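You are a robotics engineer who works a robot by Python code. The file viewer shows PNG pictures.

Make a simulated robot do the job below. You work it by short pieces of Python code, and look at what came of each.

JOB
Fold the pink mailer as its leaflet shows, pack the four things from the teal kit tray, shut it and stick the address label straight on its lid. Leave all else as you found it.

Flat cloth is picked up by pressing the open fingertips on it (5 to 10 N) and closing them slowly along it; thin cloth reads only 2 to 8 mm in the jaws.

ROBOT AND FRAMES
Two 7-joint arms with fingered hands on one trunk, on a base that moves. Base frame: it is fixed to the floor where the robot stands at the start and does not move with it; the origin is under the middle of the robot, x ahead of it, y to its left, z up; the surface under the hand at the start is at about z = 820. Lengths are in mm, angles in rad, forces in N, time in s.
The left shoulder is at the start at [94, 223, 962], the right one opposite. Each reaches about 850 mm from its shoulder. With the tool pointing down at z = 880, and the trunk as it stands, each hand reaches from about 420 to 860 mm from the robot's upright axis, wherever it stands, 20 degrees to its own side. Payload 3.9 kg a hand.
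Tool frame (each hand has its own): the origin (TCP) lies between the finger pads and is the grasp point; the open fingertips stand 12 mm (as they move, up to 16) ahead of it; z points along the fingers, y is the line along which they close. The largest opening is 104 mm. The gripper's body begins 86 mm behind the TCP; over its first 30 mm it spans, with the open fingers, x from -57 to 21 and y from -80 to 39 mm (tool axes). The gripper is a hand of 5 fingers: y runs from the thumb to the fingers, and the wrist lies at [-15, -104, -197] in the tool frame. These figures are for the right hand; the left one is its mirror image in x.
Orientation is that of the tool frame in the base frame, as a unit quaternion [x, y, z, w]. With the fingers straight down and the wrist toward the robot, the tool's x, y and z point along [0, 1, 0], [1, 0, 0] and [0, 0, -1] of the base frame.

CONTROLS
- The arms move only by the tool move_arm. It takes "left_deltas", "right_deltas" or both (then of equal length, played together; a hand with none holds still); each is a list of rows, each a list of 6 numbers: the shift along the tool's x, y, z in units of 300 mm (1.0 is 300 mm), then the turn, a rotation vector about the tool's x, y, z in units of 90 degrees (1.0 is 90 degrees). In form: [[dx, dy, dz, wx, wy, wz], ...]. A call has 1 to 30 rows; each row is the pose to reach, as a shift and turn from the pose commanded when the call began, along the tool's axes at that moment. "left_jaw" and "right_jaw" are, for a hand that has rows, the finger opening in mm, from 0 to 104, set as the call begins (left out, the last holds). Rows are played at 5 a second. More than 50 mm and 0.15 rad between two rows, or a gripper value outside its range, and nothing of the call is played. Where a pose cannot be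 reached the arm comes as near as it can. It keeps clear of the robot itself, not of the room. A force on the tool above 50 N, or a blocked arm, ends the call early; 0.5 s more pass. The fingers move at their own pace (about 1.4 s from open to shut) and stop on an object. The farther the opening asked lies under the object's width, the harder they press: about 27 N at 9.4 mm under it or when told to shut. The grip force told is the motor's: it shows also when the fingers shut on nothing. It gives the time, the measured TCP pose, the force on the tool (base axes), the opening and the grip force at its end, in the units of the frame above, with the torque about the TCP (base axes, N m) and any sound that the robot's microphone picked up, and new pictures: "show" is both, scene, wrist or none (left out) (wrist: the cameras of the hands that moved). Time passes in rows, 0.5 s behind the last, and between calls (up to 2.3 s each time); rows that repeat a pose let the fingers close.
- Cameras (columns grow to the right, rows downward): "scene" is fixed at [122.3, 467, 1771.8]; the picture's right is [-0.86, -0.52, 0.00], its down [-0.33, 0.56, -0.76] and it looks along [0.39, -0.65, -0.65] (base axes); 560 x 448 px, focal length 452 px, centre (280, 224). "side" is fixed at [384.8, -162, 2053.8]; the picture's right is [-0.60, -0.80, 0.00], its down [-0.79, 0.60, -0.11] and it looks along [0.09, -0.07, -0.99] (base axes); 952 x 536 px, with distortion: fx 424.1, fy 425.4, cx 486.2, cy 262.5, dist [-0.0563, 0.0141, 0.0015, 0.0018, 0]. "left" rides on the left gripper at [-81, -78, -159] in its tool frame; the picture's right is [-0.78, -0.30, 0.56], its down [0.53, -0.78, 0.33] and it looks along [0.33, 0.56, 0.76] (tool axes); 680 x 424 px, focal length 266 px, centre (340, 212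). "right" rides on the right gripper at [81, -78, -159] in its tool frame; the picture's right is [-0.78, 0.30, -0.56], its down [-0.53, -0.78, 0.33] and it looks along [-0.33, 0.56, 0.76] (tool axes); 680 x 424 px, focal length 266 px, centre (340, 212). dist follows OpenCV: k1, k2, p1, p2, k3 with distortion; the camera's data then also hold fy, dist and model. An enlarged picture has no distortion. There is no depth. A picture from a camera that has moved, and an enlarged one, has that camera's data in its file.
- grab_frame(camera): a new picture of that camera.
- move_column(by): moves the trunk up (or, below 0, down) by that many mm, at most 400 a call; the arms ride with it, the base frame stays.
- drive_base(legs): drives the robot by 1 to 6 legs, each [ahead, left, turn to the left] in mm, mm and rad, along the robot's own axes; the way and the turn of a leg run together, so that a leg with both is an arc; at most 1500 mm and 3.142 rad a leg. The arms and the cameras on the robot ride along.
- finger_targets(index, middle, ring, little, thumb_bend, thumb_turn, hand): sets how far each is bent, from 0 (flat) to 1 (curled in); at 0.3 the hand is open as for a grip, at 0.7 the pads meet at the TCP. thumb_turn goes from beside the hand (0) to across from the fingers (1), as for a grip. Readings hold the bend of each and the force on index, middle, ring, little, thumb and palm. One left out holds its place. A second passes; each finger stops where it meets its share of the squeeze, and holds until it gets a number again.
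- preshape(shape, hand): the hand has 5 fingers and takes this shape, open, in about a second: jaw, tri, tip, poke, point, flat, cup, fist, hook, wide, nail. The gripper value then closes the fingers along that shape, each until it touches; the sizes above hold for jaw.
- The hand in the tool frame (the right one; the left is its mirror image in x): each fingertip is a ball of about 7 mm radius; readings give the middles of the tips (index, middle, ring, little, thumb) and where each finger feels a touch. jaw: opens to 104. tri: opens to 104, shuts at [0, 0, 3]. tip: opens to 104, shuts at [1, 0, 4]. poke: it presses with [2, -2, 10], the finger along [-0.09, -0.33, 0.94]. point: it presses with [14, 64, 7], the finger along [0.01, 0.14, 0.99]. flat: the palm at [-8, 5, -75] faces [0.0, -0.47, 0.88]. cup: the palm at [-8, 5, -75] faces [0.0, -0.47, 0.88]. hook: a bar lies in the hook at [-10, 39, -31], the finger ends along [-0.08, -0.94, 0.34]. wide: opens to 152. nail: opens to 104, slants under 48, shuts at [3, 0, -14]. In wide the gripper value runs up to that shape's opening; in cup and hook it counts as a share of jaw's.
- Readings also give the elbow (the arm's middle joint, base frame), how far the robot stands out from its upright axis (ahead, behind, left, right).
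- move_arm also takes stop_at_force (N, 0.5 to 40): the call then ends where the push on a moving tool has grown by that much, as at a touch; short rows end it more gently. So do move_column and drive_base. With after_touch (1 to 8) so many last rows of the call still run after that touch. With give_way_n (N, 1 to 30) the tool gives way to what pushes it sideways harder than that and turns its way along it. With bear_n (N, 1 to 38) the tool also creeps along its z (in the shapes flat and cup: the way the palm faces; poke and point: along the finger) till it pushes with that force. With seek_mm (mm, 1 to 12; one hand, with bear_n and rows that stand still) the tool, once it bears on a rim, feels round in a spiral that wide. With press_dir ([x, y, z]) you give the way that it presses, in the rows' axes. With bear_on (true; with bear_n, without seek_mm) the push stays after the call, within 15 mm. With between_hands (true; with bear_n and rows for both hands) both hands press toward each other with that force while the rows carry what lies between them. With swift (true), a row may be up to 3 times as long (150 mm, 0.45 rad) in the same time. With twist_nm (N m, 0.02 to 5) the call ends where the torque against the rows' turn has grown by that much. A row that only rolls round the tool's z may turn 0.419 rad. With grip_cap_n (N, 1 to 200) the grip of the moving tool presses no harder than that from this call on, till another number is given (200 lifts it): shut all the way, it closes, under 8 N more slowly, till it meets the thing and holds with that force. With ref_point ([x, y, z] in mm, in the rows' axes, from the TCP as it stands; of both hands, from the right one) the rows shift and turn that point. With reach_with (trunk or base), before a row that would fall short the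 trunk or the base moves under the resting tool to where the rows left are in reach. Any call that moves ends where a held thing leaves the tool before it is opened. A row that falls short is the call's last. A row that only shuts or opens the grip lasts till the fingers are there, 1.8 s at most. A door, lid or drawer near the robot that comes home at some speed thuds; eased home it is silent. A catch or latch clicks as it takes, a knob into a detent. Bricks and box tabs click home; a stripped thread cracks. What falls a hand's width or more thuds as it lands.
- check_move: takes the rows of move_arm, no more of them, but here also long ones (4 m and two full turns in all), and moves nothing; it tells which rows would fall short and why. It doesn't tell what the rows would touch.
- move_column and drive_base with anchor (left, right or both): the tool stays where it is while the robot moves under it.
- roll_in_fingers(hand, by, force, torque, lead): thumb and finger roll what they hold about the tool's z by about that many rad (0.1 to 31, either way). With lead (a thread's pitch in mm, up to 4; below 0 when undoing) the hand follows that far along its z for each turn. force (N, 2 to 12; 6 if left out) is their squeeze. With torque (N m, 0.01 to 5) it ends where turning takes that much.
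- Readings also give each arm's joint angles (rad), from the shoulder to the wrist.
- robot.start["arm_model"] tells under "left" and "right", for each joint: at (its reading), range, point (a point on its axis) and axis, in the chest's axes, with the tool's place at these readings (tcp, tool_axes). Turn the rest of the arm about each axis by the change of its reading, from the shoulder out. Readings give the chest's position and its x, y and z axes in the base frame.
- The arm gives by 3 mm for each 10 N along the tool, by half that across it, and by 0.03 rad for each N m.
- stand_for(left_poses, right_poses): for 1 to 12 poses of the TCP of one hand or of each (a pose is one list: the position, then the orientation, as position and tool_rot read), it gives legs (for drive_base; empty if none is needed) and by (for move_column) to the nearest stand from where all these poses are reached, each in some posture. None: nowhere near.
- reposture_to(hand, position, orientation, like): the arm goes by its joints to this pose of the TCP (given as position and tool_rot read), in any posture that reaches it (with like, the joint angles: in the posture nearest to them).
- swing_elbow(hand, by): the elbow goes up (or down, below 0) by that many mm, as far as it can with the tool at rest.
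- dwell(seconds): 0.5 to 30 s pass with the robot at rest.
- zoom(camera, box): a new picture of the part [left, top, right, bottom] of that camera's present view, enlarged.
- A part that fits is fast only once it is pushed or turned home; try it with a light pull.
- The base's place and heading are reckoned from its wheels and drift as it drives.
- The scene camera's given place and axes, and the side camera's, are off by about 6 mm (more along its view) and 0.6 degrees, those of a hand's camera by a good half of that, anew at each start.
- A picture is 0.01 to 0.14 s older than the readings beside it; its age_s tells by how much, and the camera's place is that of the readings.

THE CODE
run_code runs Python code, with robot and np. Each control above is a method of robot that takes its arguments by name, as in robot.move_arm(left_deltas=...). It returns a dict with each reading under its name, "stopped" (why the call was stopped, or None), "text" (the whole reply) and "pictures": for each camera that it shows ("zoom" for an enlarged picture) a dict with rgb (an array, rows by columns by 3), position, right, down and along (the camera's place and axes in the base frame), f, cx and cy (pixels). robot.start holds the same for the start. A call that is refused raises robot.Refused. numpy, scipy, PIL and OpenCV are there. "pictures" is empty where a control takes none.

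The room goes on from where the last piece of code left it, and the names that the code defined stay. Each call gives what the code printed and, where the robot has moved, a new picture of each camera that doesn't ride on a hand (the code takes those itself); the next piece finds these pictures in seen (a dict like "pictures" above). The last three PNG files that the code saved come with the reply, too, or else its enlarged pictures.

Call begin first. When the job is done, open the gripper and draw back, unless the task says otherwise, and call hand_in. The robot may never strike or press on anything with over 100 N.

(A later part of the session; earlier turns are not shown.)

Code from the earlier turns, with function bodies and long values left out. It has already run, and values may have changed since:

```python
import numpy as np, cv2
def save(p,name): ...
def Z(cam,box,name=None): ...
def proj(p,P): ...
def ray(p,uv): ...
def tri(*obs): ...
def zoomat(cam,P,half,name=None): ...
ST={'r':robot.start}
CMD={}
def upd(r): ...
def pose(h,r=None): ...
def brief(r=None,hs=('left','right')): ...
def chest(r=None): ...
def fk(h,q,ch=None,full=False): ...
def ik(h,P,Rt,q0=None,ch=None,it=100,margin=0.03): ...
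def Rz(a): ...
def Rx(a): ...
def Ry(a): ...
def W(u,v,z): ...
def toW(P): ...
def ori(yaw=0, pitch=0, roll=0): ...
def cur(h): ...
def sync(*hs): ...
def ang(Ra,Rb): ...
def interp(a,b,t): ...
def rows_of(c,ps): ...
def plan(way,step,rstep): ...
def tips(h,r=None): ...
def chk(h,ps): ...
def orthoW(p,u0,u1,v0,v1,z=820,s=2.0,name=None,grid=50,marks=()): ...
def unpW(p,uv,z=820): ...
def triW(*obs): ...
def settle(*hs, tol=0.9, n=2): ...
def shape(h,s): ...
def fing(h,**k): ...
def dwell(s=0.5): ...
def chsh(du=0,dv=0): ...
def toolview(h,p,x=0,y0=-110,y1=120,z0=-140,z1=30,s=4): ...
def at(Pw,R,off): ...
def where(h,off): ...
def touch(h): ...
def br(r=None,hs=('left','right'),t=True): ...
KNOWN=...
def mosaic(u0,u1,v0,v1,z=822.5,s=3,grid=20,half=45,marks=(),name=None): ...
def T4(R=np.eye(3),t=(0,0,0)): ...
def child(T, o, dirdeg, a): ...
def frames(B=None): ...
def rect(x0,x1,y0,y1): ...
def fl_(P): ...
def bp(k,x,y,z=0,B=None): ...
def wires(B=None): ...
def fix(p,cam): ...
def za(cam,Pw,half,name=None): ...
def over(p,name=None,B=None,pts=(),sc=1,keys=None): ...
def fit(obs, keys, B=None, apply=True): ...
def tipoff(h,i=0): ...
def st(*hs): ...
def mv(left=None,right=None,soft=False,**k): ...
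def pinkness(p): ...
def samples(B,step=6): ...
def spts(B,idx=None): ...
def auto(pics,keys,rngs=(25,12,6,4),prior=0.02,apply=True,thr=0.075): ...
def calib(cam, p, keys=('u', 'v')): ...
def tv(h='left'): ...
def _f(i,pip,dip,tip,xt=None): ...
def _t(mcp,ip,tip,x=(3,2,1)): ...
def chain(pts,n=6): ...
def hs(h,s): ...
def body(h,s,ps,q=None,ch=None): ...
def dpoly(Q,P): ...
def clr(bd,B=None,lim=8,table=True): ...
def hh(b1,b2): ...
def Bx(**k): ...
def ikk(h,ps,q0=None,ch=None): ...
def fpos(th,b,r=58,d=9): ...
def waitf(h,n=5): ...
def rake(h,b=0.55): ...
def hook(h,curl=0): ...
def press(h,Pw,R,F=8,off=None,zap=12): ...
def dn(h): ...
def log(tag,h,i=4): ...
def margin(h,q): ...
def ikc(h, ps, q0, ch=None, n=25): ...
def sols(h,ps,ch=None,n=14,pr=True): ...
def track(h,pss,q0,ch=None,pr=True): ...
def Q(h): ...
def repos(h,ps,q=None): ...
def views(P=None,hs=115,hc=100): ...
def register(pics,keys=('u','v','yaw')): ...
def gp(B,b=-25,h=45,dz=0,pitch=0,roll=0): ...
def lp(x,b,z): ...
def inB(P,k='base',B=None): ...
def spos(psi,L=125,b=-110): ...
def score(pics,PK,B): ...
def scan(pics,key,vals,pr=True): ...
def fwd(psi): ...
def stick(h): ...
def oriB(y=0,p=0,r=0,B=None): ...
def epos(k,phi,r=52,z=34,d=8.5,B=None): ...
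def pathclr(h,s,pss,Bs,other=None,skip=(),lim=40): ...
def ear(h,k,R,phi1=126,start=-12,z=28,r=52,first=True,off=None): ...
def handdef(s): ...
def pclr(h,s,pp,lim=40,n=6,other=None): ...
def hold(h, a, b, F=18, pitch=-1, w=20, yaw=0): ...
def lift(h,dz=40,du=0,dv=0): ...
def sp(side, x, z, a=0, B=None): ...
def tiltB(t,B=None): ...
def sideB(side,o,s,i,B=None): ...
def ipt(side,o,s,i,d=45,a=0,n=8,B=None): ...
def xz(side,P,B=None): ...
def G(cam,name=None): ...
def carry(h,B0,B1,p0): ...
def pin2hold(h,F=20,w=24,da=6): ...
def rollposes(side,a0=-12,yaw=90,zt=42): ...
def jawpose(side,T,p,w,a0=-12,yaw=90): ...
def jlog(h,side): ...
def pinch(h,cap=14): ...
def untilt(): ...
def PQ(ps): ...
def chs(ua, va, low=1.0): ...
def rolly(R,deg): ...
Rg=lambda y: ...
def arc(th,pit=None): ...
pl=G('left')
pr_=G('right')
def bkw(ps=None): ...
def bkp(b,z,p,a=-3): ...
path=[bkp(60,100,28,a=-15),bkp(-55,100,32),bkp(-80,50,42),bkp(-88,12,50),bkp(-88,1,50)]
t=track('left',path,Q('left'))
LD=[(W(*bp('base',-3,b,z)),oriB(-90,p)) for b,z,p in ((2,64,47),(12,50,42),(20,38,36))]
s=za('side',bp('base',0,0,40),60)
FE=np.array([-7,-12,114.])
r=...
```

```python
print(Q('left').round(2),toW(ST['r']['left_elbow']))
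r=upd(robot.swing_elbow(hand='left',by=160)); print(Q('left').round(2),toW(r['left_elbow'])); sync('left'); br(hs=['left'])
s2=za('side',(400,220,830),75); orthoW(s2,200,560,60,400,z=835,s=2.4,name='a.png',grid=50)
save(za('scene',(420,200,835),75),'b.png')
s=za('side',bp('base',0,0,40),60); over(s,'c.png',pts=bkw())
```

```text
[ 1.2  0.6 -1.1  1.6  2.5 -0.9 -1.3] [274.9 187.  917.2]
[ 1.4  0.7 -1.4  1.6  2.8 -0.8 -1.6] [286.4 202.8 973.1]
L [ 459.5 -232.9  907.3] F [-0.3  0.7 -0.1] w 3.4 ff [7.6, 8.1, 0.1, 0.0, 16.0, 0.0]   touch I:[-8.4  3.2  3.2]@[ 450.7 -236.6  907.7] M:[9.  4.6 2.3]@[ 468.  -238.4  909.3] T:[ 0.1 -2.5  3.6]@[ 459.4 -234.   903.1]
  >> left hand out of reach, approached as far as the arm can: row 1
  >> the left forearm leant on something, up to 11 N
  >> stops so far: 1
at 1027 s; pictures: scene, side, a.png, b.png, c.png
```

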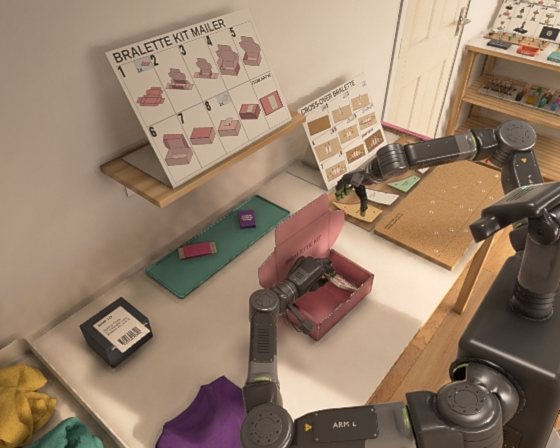

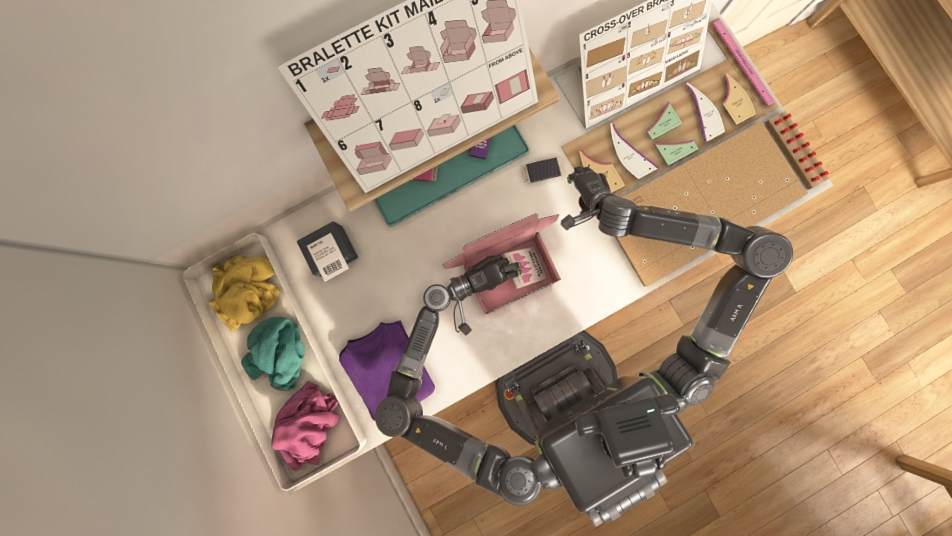

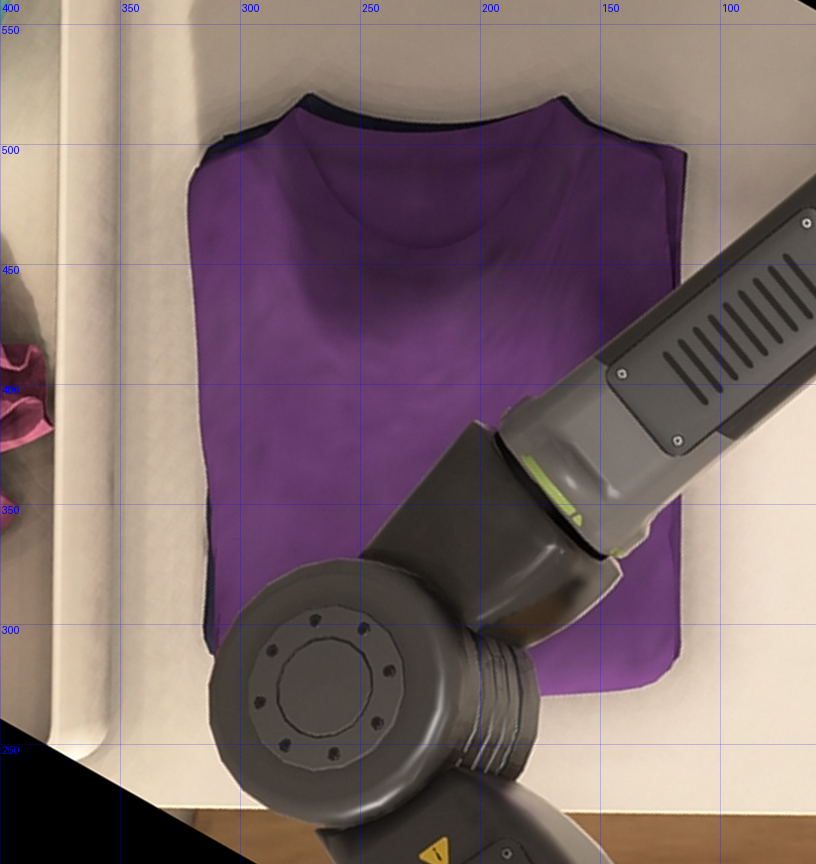

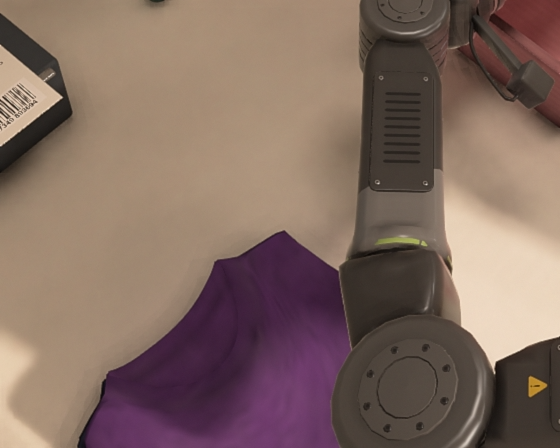

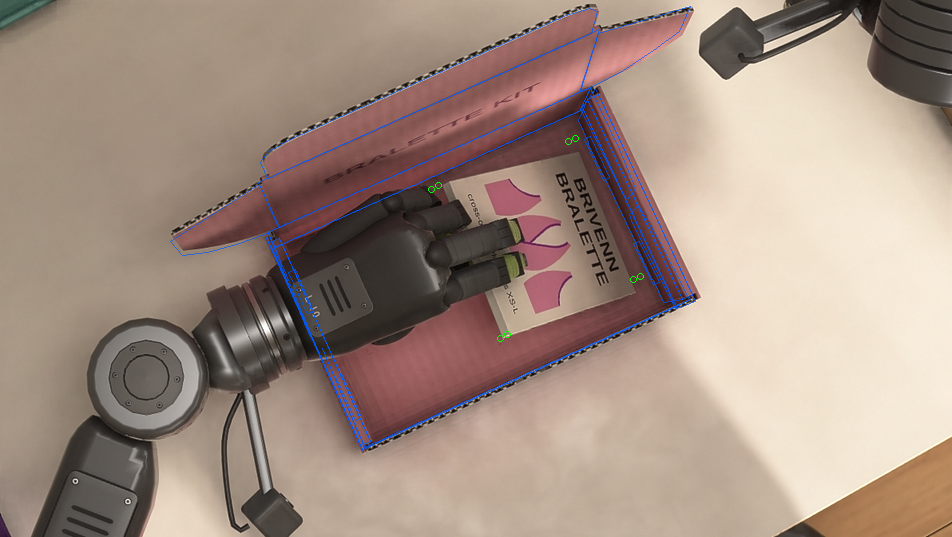

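```python
def elb(h): return toW(ST['r'][h+'_elbow'])
def elbup(h,z):
    d=z-elb(h)[2]
    if d>8:
        c=cur(h); upd(robot.swing_elbow(hand=h,by=float(d))); CMD[h]=c
    print('elbow',elb(h),Q(h).round(2))
F0=frames()['base']; print((F0[:3,:3].T@(toW(pose('left')[0])-F0[:3,3])).round(1))
LP=lambda b,z,p:(W(*bp('base',4,b,z)),oriB(-90,p))
mv(left=LP(-3,76,44),step=6,rstep=0.06,lj=0,grip_cap_n=6,soft=True); elbup('left',1040)
mv(left=LP(7,60,39),step=7,rstep=0.05,soft=True); elbup('left',1040)
mv(left=LP(14,45,35),step=7,rstep=0.05,soft=True); elbup('left',1040)
s=za('side',bp('base',0,0,40),60); over(s,'a.png'); save(G('left'),'b.png'); print(clr(body('left','tri44',LP(14,42,33)),lim=15))
```

```text
[ 5.2 -7.9 85.8]
L [ 458.7 -227.2  896.8] F [-1.4  0.9 -0.1] w 4.1 ff [3.4, 3.0, 0.0, 0.0, 6.4, 0.0] err [ 0.   0.6 -0.7]  touch I:[-8.1  2.2  5.1]@[ 450.2 -231.6  894.7] M:[8.9 3.4 3.4]@[ 467.2 -232.8  896.8] T:[ 0.  -5.1  1.9]@[ 458.9 -224.9  891.9]
  >> stops so far: 1
elbow [290.  208.6 994.8] [ 1.5  0.7 -1.5  1.6  2.8 -0.7 -1.5]
L [ 460.9 -216.9  882.3] F [-0.5 -0.5  2. ] w 3.2 ff [4.9, 4.3, 0.0, 0.0, 7.6, 0.0] err [1.3 1.  0.8]  touch I:[-8.7  3.6  5.8]@[ 451.7 -222.5  880.1] M:[8.4 4.3 7.9]@[ 468.5 -225.9  878.9] T:[ -0.7 -11.7 -15.8]@[ 461.8 -197.8  887.1]
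  >> stops so far: 1
elbow [ 290.7  207.5 1013.1] [ 1.6  0.7 -1.6  1.6  2.8 -0.7 -1.5]
L [ 460.9 -211.5  868.3] F [1.5 1.  4.6] w 4.3 ff [8.1, 9.1, 0.0, 0.1, 12.5, 0.0] err [ 0.7 -0.6  1.8]  touch I:[-10.4   5.7   6.7]@[ 449.8 -219.1  866.2] M:[ 7.7  9.  12. ]@[ 467.3 -226.4  863.9] T:[ -0.9 -16.5 -12.2]@[ 461.8 -191.   868.5]
  >> stops so far: 1
elbow [ 293.1  209.9 1031.4] [ 1.7  0.7 -1.7  1.6  2.9 -0.7 -1.6]
[(11.0, 'li', 'T'), (11.0, 'ls', 'T'), (14.9, 'base', 'T')]
at 1032 s; pictures: scene, side, a.png, b.png
```

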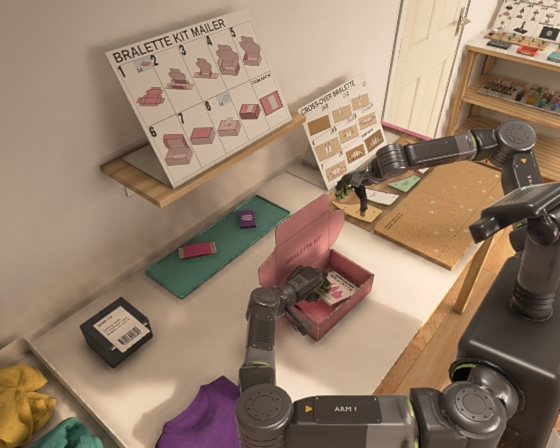

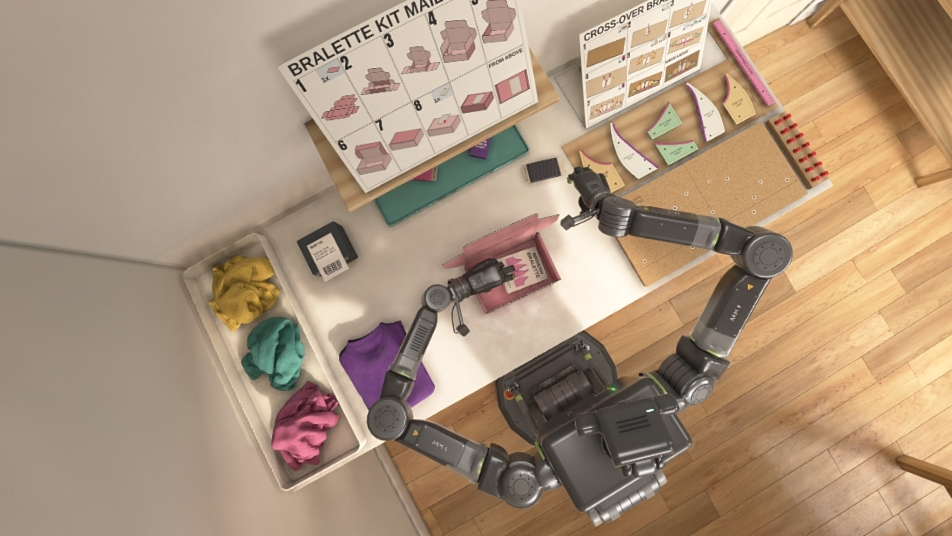

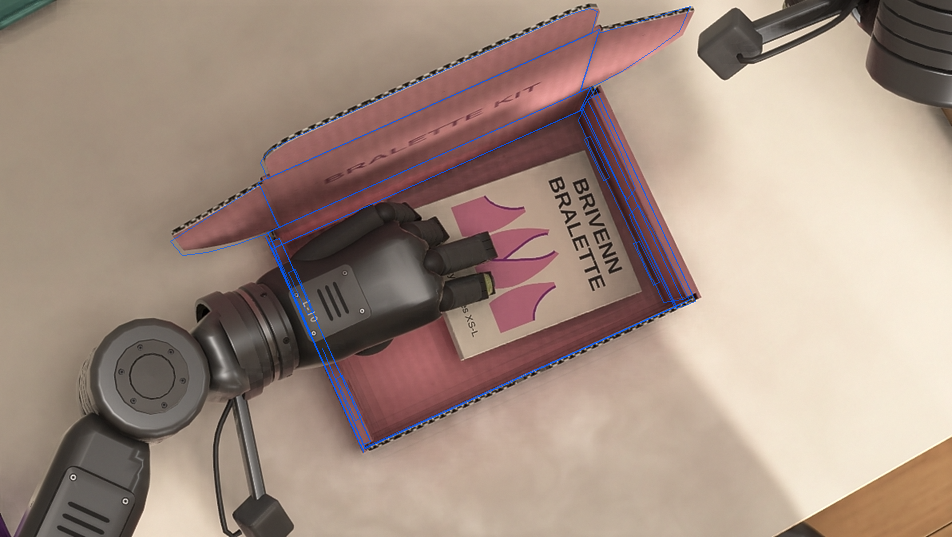

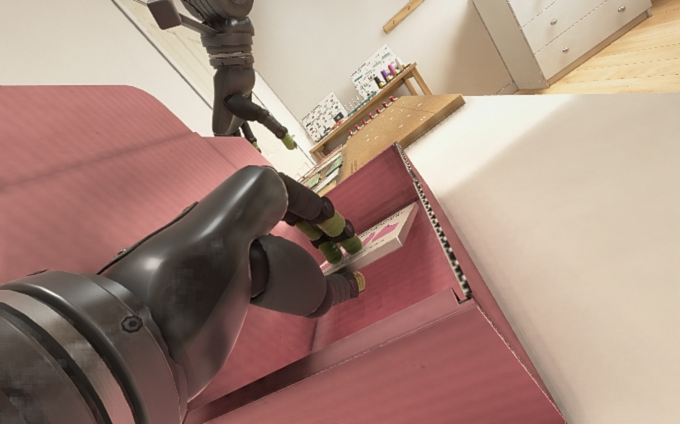

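```python
mv(left=LP(15,42,33),step=7,lj=20,hold=1,grip_cap_n=200,soft=True); elbup('left',1040)
mv(left=LP(17,40,30),step=7,lj=44,hold=2,soft=True); print(elb('left'))
save(G('left'),'b.png')
s=za('side',bp('base',0,0,40),60); over(s,'a.png')
```

```text
L [ 460.2 -210.7  863.2] F [0.3 0.3 0.6] w 11.7 ff [0.0, 0.1, 0.0, 0.0, 0.4, 0.0] err [-0.2 -0.8 -0.3] 
  >> stops so far: 1
elbow [ 295.   206.2 1042.9] [ 1.7  0.7 -1.8  1.6  2.8 -0.7 -1.5]
L [ 460.6 -207.4  859.8] F [ 0.2  0.  -0.3] w 46.1 ff [0.0, 0.0, 0.1, 0.0, 0.0, 0.0] err [ 0.1  0.5 -1.7] 
  >> stops so far: 1
[ 296.6  204.5 1046.7]
at 1034 s; pictures: scene, side, b.png, a.png
```

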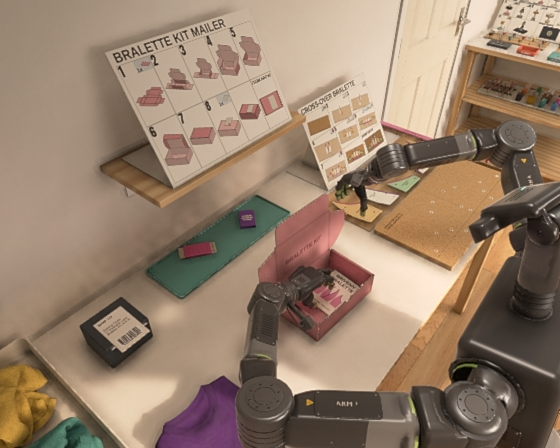

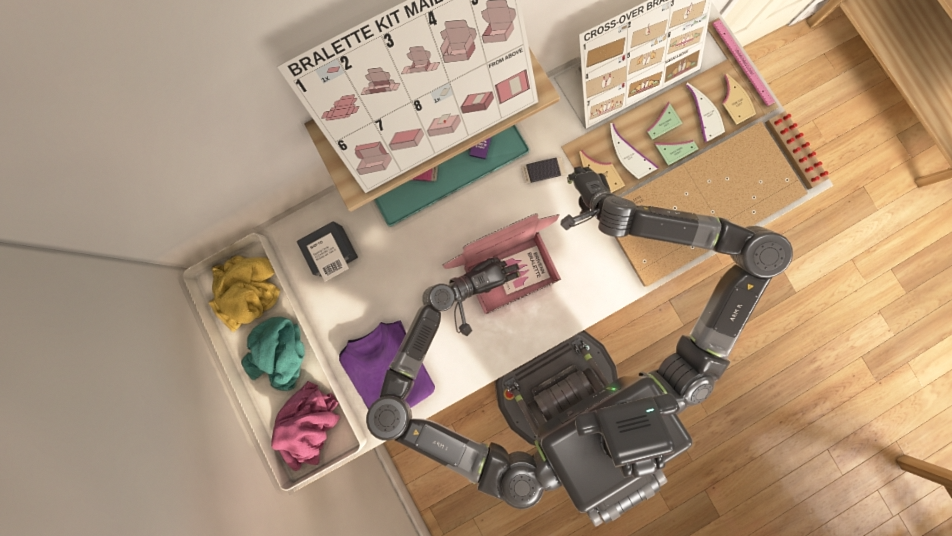

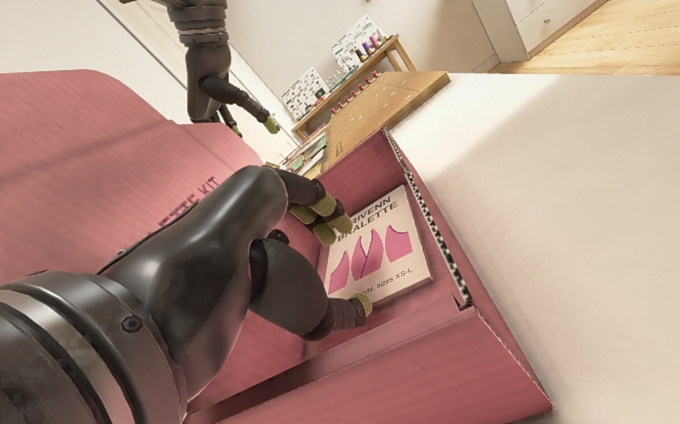

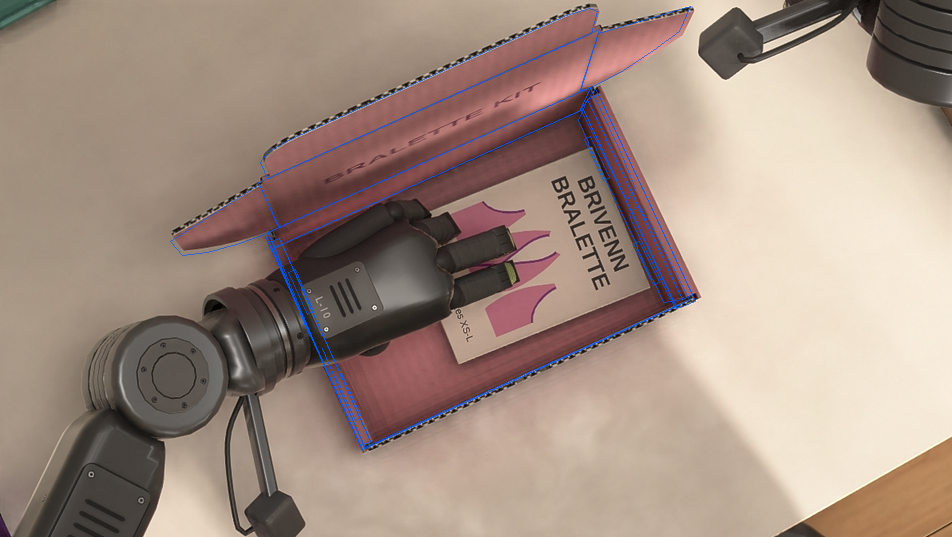

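```python
KNOWN|={'stops so far'}
path=[(W(*bp('base',-2,12,85)),oriB(-90,18)),(W(*bp('base',-12,20,135)),oriB(-85,5)),(W(410,-40,965),ori(-60,0)),(W(440,50,965),ori(-37,0))]
pclr('left','tri44',path)
mv(left=path,step=25); print(elb('left'))
pr_=G('right'); orthoW(pr_,610,750,-550,-380,z=831,s=4.5,name='b.png',grid=10)
s1=za('side',(680,-466,830),35); orthoW(s1,610,750,-550,-380,z=831,s=4.5,name='c.png',grid=10)
s=za('side',bp('base',0,0,40),60); over(s,'a.png')
```

```text
left clear [(10.7, 'li', 'T'), (27.1, 'lid', 'palm'), (39.8, 'tk', 'palm'), (99,)]
L [440.   48.2 962.7] F [0.3 0.  0.2] w 45.3 ff [0.0, 0.0, 0.0, 0.0, 0.0, 0.0] err [-0.  -1.8 -2.3] 
[ 129.5  314.7 1134.3]
at 1039 s; pictures: scene, side, b.png, c.png, a.png
```

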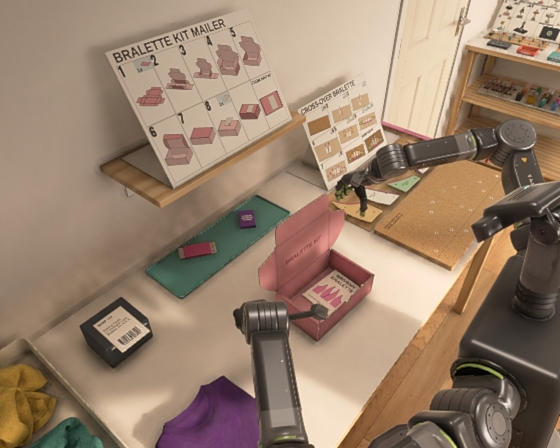

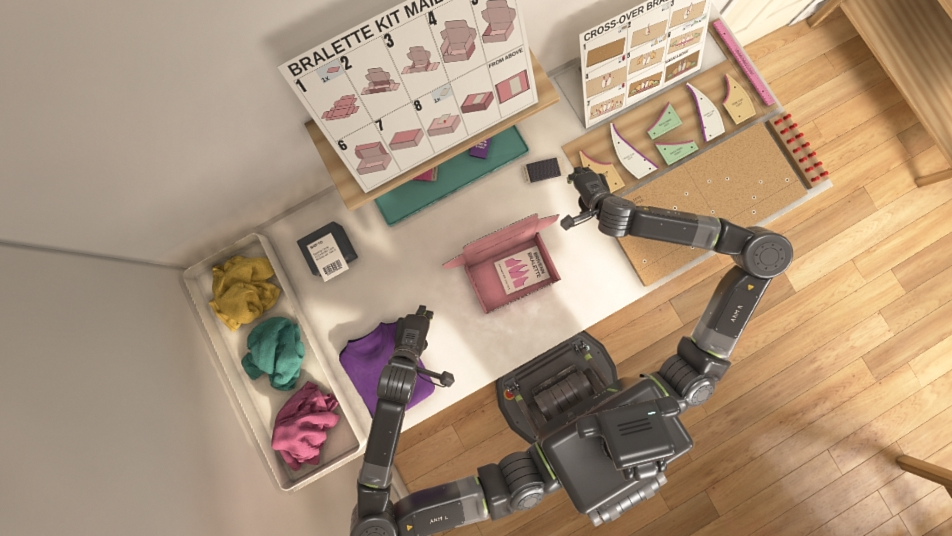

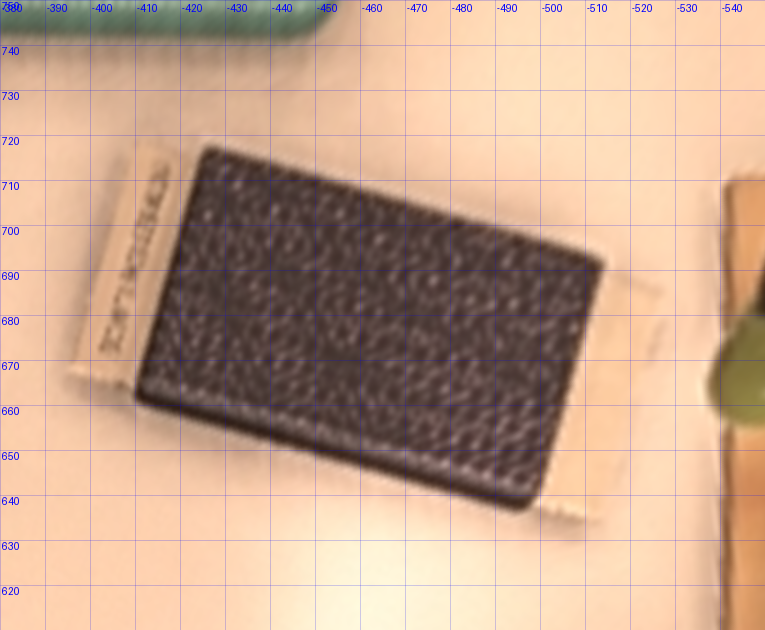

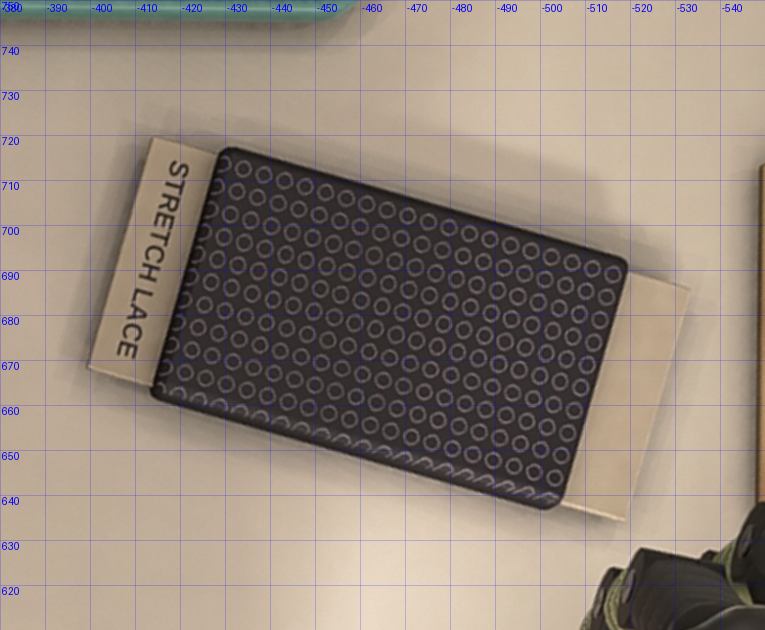

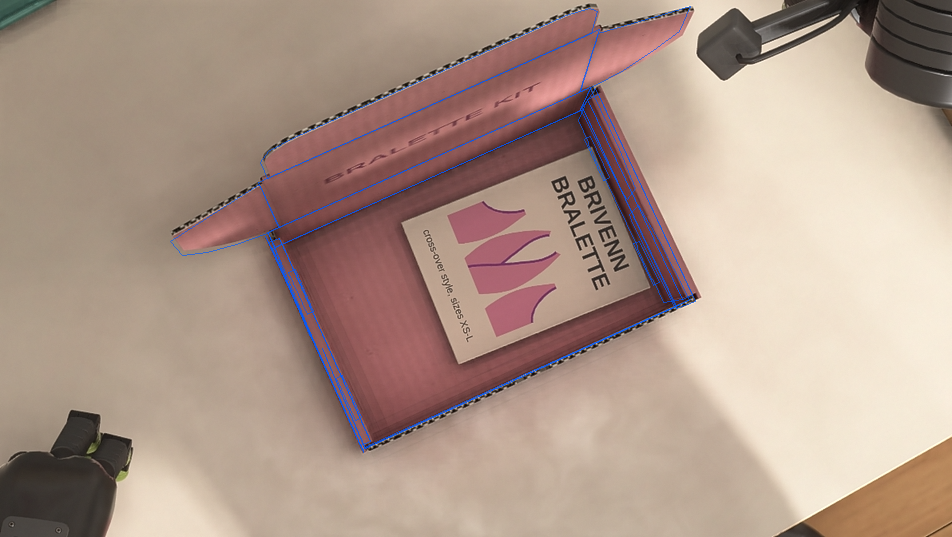

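```python
Rl=ori(-15.7,0)
G0=W(679,-464,0)+Rl@np.array([5,0,0.])
path=[(W(560,-505,965),Rl),(W(675,-500,960),Rl),(G0+[0,0,900],Rl),(G0+[0,0,850],Rl)]
pclr('right','jaw80',path,n=10,lim=60)
print(robot.check_move(right_deltas=rows_of(cur('right'),path))['text'][:400].split('\n')[0])
mv(right=path,step=25,rj=80,quiet=True); st('right')
mv(right=(G0+[0,0,826],ori(-15.7,0.8)),step=2,stop_at_force=2)
sync('right'); mv(right=(pose('right')[0]+[0,0,0.5],None),rj=40,grip_cap_n=10,hold=7)
save(G('right'),'b.png')
```

```text
right clear [(50.6, 'tk', 'cam'), (58.6, 'tk', 'cam'), (99,), (17.7, 'table', 'M')]
every row is in reach
R [ 680.7 -459.5  831.4] F [0.1 0.9 0.8] w 78.5 ff [0.1, 0.7, 0.1, 0.0, 0.1, 0.1]   touch M:[-9.1 48.2 11.5]@[ 724.6 -481.5  820.4]
  STOP: stopped in row 12 (right hand): the force on the tool changed by as much as was asked; the commanded pose now 
R [ 680.8 -459.5  831.9] F [-0.1 -0.   0.9] w 52.8 ff [5.3, 2.7, 1.4, 0.1, 9.5, 0.1] err [0.1 0.  0. ]  touch I:[ 6.7 28.5  3.7]@[ 710.  -460.9  828.5] M:[-10.6  29.2   4.3]@[ 706.  -477.7  827.9] R:[-26.8  29.5   1.8]@[ 701.8 -493.4  830.4] T:[  1.3 -30.    3. ]@[ 652.3 -450.   828.6]
at 1047 s; pictures: scene, side, b.png
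```

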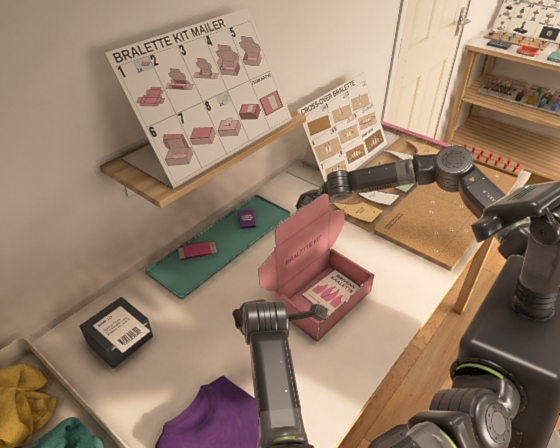

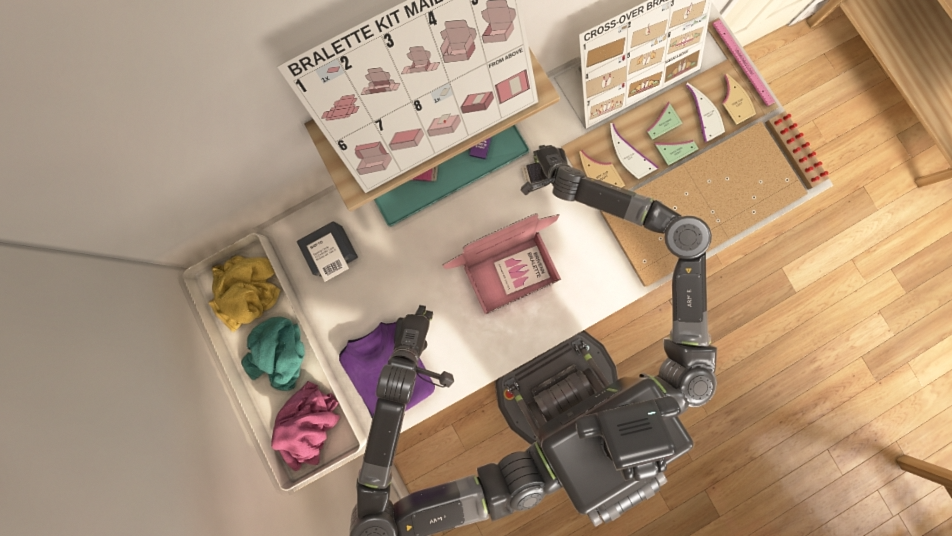

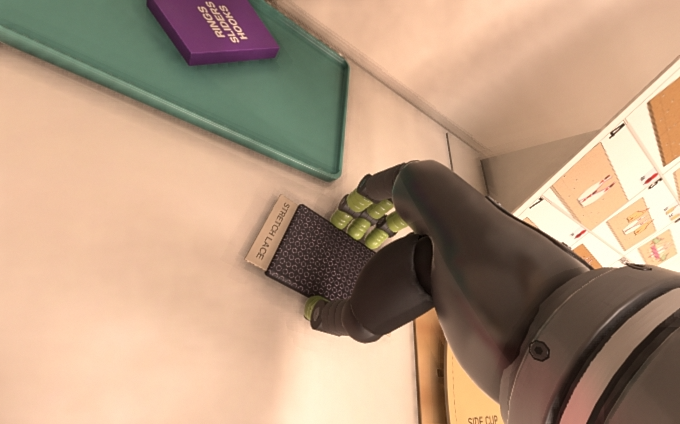

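```python
p,R_=cur('right')
mv(right=(p+[0,0,20],None),step=4,hold=1)
Rb=oriB(0,0.8); PL=lambda z,a=-3,b=-24: W(*bp('base',a,b,z))
path=[(W(675,-495,950),R_),(W(560,-505,960),R_),(W(440,-470,945),R_),(W(420,-380,935),oriB(0,0.8)),(PL(112),Rb),(PL(35),Rb)]
pclr('right','jaw54',path,n=10,lim=60)
print(robot.check_move(right_deltas=rows_of(cur('right'),path))['text'][:400].split('\n')[0])
mv(right=path[:5],step=20); st('right'); print(elb('right'))
mv(right=path[5],step=12,quiet=True); st('right')
mv(right=(PL(12),Rb),step=2,stop_at_force=1.5)
save(G('right'),'b.png')
```

```text
R [ 681.4 -460.6  851.1] F [-0.1  0.8 -0.3] w 52.8 ff [5.5, 2.7, 1.2, 0.0, 9.4, 0.0] err [ 0.8 -1.1 -0.8]  touch I:[ 6.4 28.7  3.3]@[ 710.8 -462.4  848.1] M:[-10.9  29.    4.3]@[ 706.4 -479.1  847.1] R:[-26.4  28.9   3.1]@[ 702.  -494.   848.3] T:[  0.1 -29.2   2.8]@[ 653.4 -452.5  848. ]
right clear [(19.9, 'table', 'M'), (52.6, 'tk', 'cam'), (99,), (35.0, 'dr', 'I'), (25.0, 'lid', 'M'), (13.1, 'f', 'T')]
every row is in reach
R [ 448.8 -248.1  932.4] F [-0.4 -0.1  0.5] w 51.8 ff [5.6, 2.7, 1.0, 0.0, 9.4, 0.0] err [-1.1  0.  -1.1]  touch I:[ 6.3 28.5  3.8]@[ 477.8 -244.4  929.1] M:[-11.5  29.    4.1]@[ 476.7 -262.2  928.9] R:[-27.4  29.4   2.5]@[ 475.6 -278.   930.5] T:[  0.3 -29.5   3.1]@[ 419.5 -245.2  928.8]
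[ 299.5 -541.8 1218.4]
R [ 449.7 -246.4  841.4] F [-1.  -0.3  1.2] w 51.9 ff [5.8, 2.7, 1.9, 0.0, 10.0, 0.0]   touch I:[ 7.1 27.2  3.5]@[ 477.5 -241.7  838.1] M:[-10.6  28.3   4. ]@[ 477.  -259.4  837.6] R:[-26.8  28.    2.3]@[ 475.3 -275.5  839.3] T:[  0.  -29.6   3.3]@[ 420.3 -243.7  837.9]
  STOP: stopped in row 10 (right hand): the force on the tool changed by as much as was asked; the commanded pose now
at 1062 s; pictures: scene, side, b.png
```

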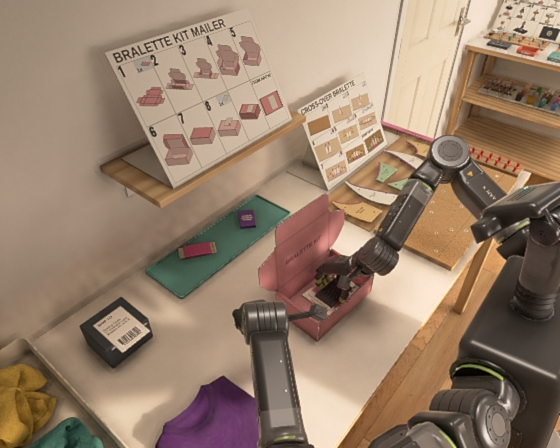

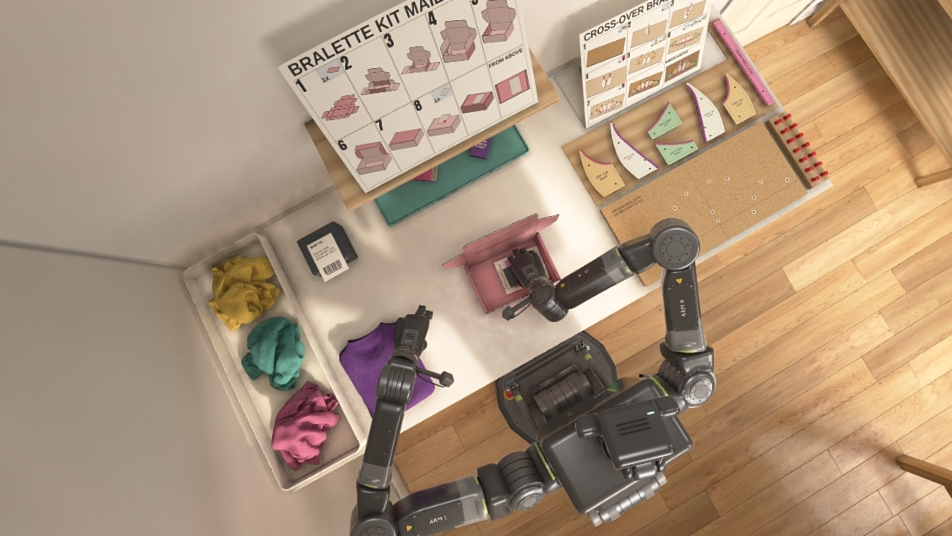

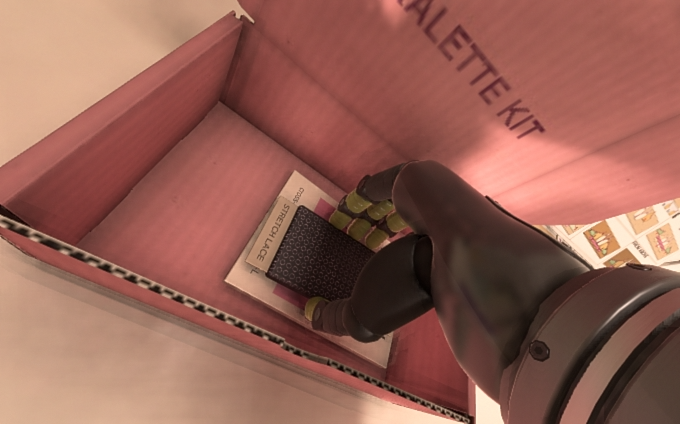

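```python
sync('right'); mv(right=(pose('right')[0]+[0,0,0.5],None),rj=68,hold=3,grip_cap_n=200,quiet=True)
lift('right',95)
pr=[(W(420,-380,945),oriB(0,0)),(W(440,-490,960),ori(-15,0)),(W(560,-510,965),ori(-15,0)),(W(680,-490,950),ori(-20,0))]
pl_=[(W(440,50,965),ori(-37,0)),(W(520,55,965),ori(-37,0)),(W(600,40,960),ori(-37,0)),(W(680,0,945),ori(-37,0))]
pclr('right','jaw80',pr,n=10,lim=60); pclr('left','tri70',pl_,n=10,lim=60)
print(robot.check_move(right_deltas=rows_of(cur('right'),pr),left_deltas=rows_of(cur('left'),pl_))['text'][:400].split('\n')[0])
mv(right=pr,left=pl_,step=25,rj=95,lj=76); print(elb('left'),elb('right'))
pl=G('left'); pr_=G('right'); save(pl,'a.png'); 
orthoW(pl,740,980,-300,20,z=832,s=3,name='b.png',grid=20); orthoW(pr_,740,980,-480,-220,z=840,s=3,name='c.png',grid=20)
```

```text
right clear [(18.6, 'lid', 'M'), (31.6, 'dr', 'I'), (99,), (55.3, 'tk', 'cam')]
left clear [(99,), (99,), (99,), (99,)]
every row is in reach
L [679.   -2.3 942.5] F [-0.4 -0.1 -0.7] w 73.2 ff [0.0, 0.0, 0.1, 0.0, 0.0, 0.1] err [-1.  -2.3 -2.5] 
R [ 680.  -492.   952.9] F [ 0.2  0.1 -0.1] w 96.2 ff [0.0, 0.1, 0.0, 0.1, 0.0, 0.0] err [-0.  -2.   2.9] 
[ 311.7  162.6 1137.8] [ 302.1 -600.2 1161.8]
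at 1071 s; pictures: scene, side, a.png, b.png, c.png
```

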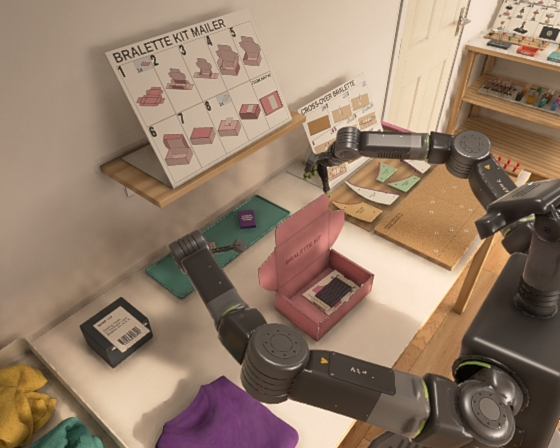

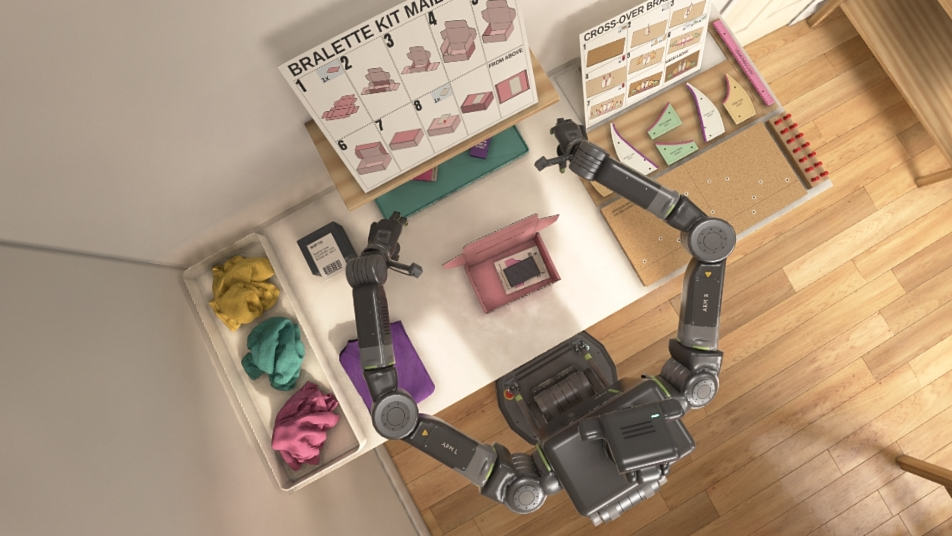

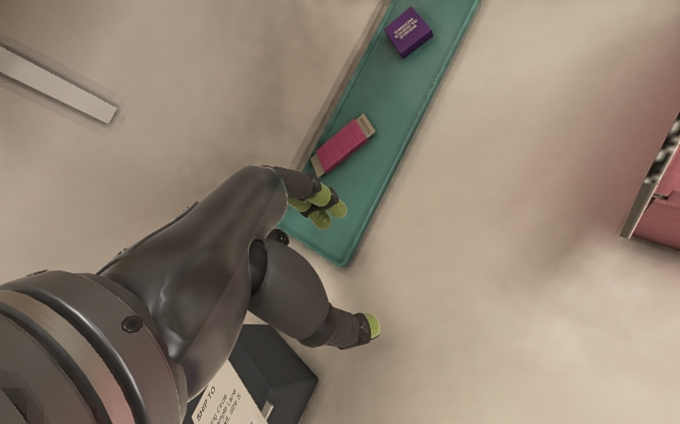

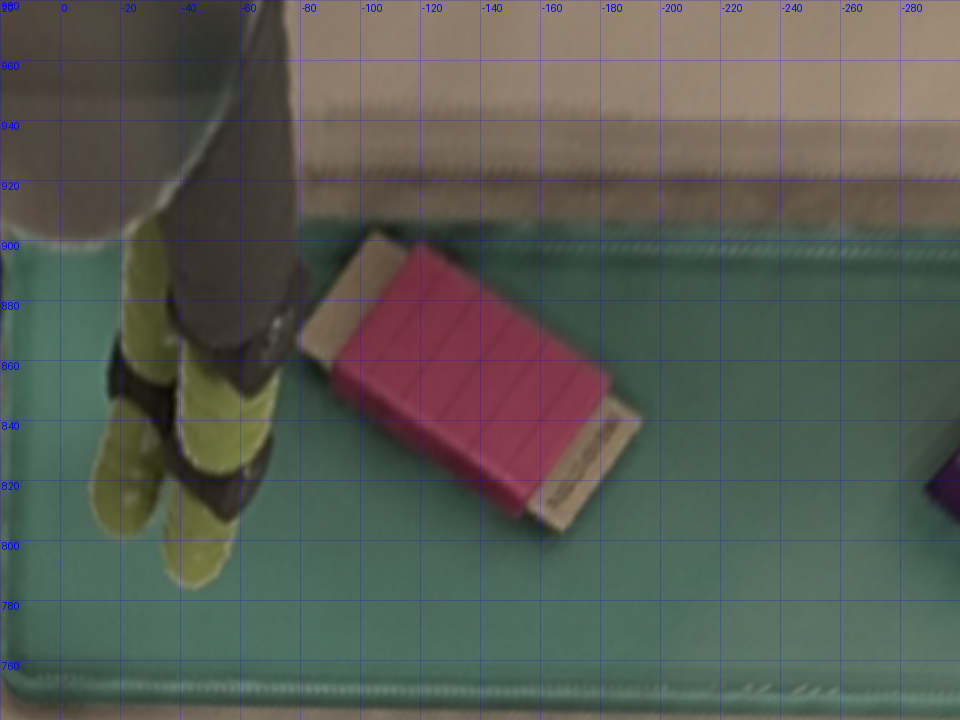

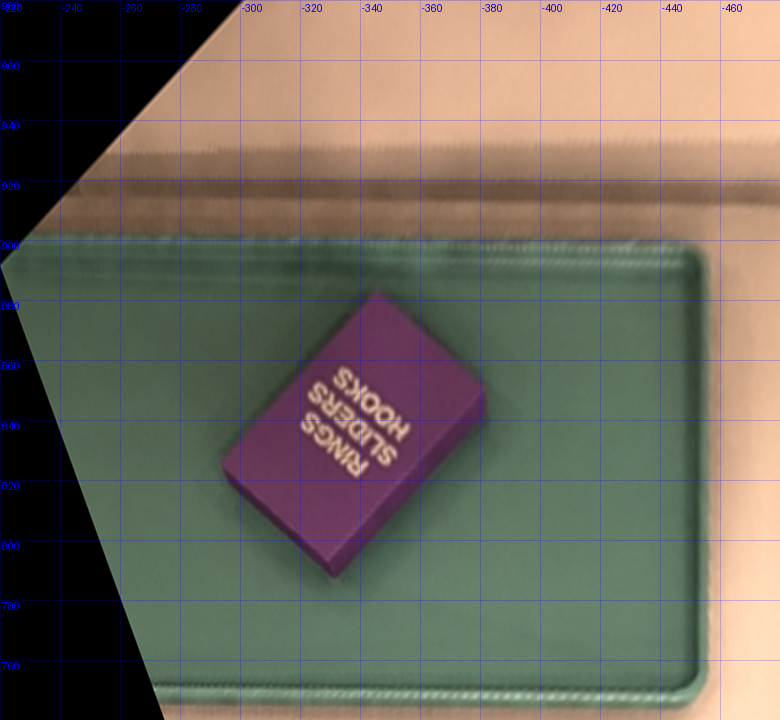

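```python
RE=ori(-35.7,0.8); RP_=ori(47.6,0.8)
E=(W(854,-136,835)+RE@np.array([-4,0,0.]),RE); PB=(W(840,-338,837)+RP_@np.array([4,0,0.]),RP_)
print(toW(chest()[0]), ST['r']['robot x, y, heading'])
for ua,low in ((105,0),(125,0),(145,0),(105,0.5),(125,0.5)):
    o=[]
    for h,ps,sh in (('left',E,'tri70'),('right',PB,'jaw70')):
        ch=chs(ua,-213,low); q=ikc(h,ps,Q(h),ch)
        if q is None: o.append('x'); continue
        bd=body(h,sh,ps,q,ch); o.append('q4=%.2f el %s %s'%(q[3],toW(fk(h,q,ch,True)[2][3]),clr(bd,lim=80,table=False)[:1]))
    print(ua,low,o)
bd=body('left','tri70',E); print((bd[0][:,0]+bd[1]).max()); bd=body('right','jaw70',PB); print((bd[0][:,0]+bd[1]).max())
```

```text
[  -5.1 -213.5 1072.9] [-47.2, -210.6, -0.128]
105 0 ["q4=0.58 el [ 488.4   37.  1016.3] [(33.8, 'dl', 'arm')]", "q4=0.61 el [ 482.5 -497.2 1009.7] [(42.2, 'dr', 'arm')]"]
125 0 ["q4=0.80 el [ 503.1   70.6 1009.7] [(58.1, 'dl', 'arm')]", "q4=0.82 el [ 493.2 -529.7 1001.6] [(69.2, 'dr', 'arm')]"]
145 0 ["q4=0.97 el [ 517.2   95.3 1007.1] [(75.8, 'dl', 'arm')]", 'q4=0.99 el [ 504.  -554.2  998. ] []']
105 0.5 ["q4=0.78 el [504.2  67.6 988.1] [(55.7, 'dl', 'arm')]", "q4=0.81 el [ 495.4 -526.7  980. ] [(67.4, 'dr', 'arm')]"]
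125 0.5 ["q4=0.96 el [518.6  92.7 984.9] [(74.1, 'dl', 'arm')]", 'q4=0.98 el [ 506.6 -551.6  975.7] []']
911.8064993724571
911.9046917351525
at 1071 s; pictures: none, as the robot has not moved
```

```python
pr=[(W(690,-490,895),ori(15,0))]; pl_=[(W(690,0,890),ori(-36,0))]
pclr('right','jaw80',pr,n=6,lim=60); pclr('left','tri70',pl_,n=6,lim=60)
mv(right=pr,left=pl_,step=20,rj=74,lj=74,quiet=True)
r=upd(robot.drive_base(legs=[[80,0,0]],anchor='both')); sync(); br(); print(r['robot x, y, heading'],elb('left'),elb('right'))
c1=Z('scene',[330,200,560,448],'a.png')
for P in ((219,-213,820),(219,-60,820),(165,-60,1060),(165,-60,930),(165,-60,820)): print(P,proj(fix(c1,'scene'),W(*P)))
```

```text
right clear [(99,)]
left clear [(50.8, 'dl', 'cam')]
L [689.1  -2.8 888.1] F [ 0.1  0.6 -0.2] w 72.0 ff [0.0, 0.1, 0.0, 0.2, 0.1, 0.1]  
R [ 691.9 -491.4  896.6] F [ 0.3 -0.3 -0.3] w 74.5 ff [0.0, 0.1, 0.0, 0.1, 0.1, 0.0]  
[30.6, -222.0, -0.132] [ 350.2  218.6 1142. ] [ 328.6 -678.1 1121.6]
(219, -213, 820) [272.9 272.4]
(219, -60, 820) [215.7 355.5]
(165, -60, 1060) [292.4 265.6]
(165, -60, 930) [270.5 333.3]
(165, -60, 820) [254.8 381.6]
at 1076 s; pictures: scene, side, a.png
```

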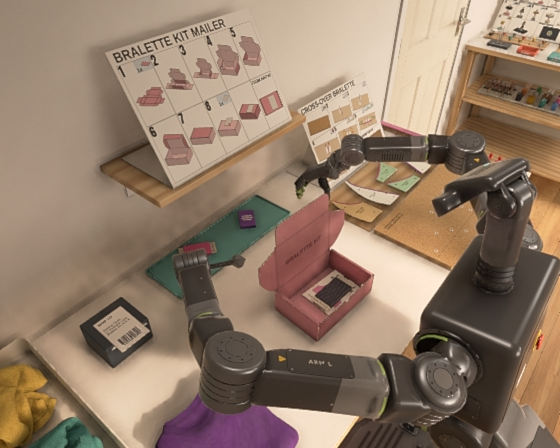

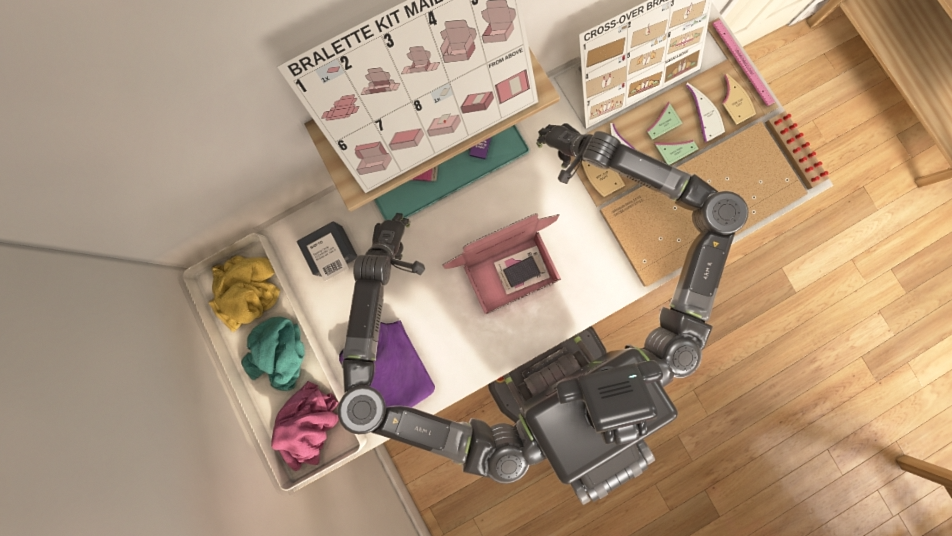

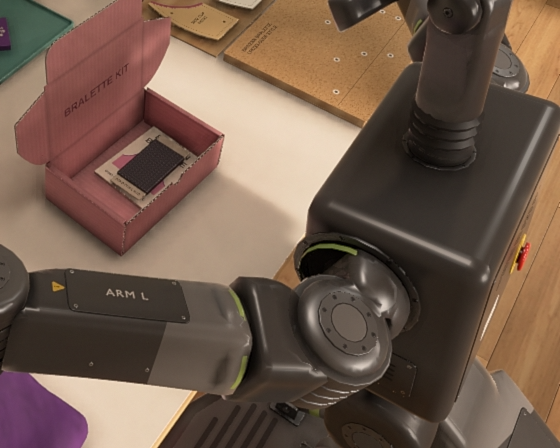

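```python
cf=fix(c1,'scene'); o=toW(cf['position'])
for vv in (-70,-90):
    P=[]
    for uv in ((312,205),(487,268),(443,420)):
        d=toW(ray(cf,uv)); P.append(o+d*(vv-o[1])/d[1])
    print(vv,P, 'front-bottom',P[0]+P[2]-P[1])
print(toW(chest()[0]))
s1=Z('side',[470,320,700,470],'a.png')
```

```text
-70 [array([ 167.2,  -70. , 1146. ]), array([  16.3,  -70. , 1180.8]), array([-17.8, -70. , 949.2])] front-bottom [133.1 -70.  914.4]
-90 [array([ 171.4,  -90. , 1122.9]), array([  15. ,  -90. , 1158.9]), array([-20.4, -90. , 918.8])] front-bottom [136.1 -90.  882.8]
[  72.4 -215.1 1078.1]
at 1076 s; pictures: a.png
```

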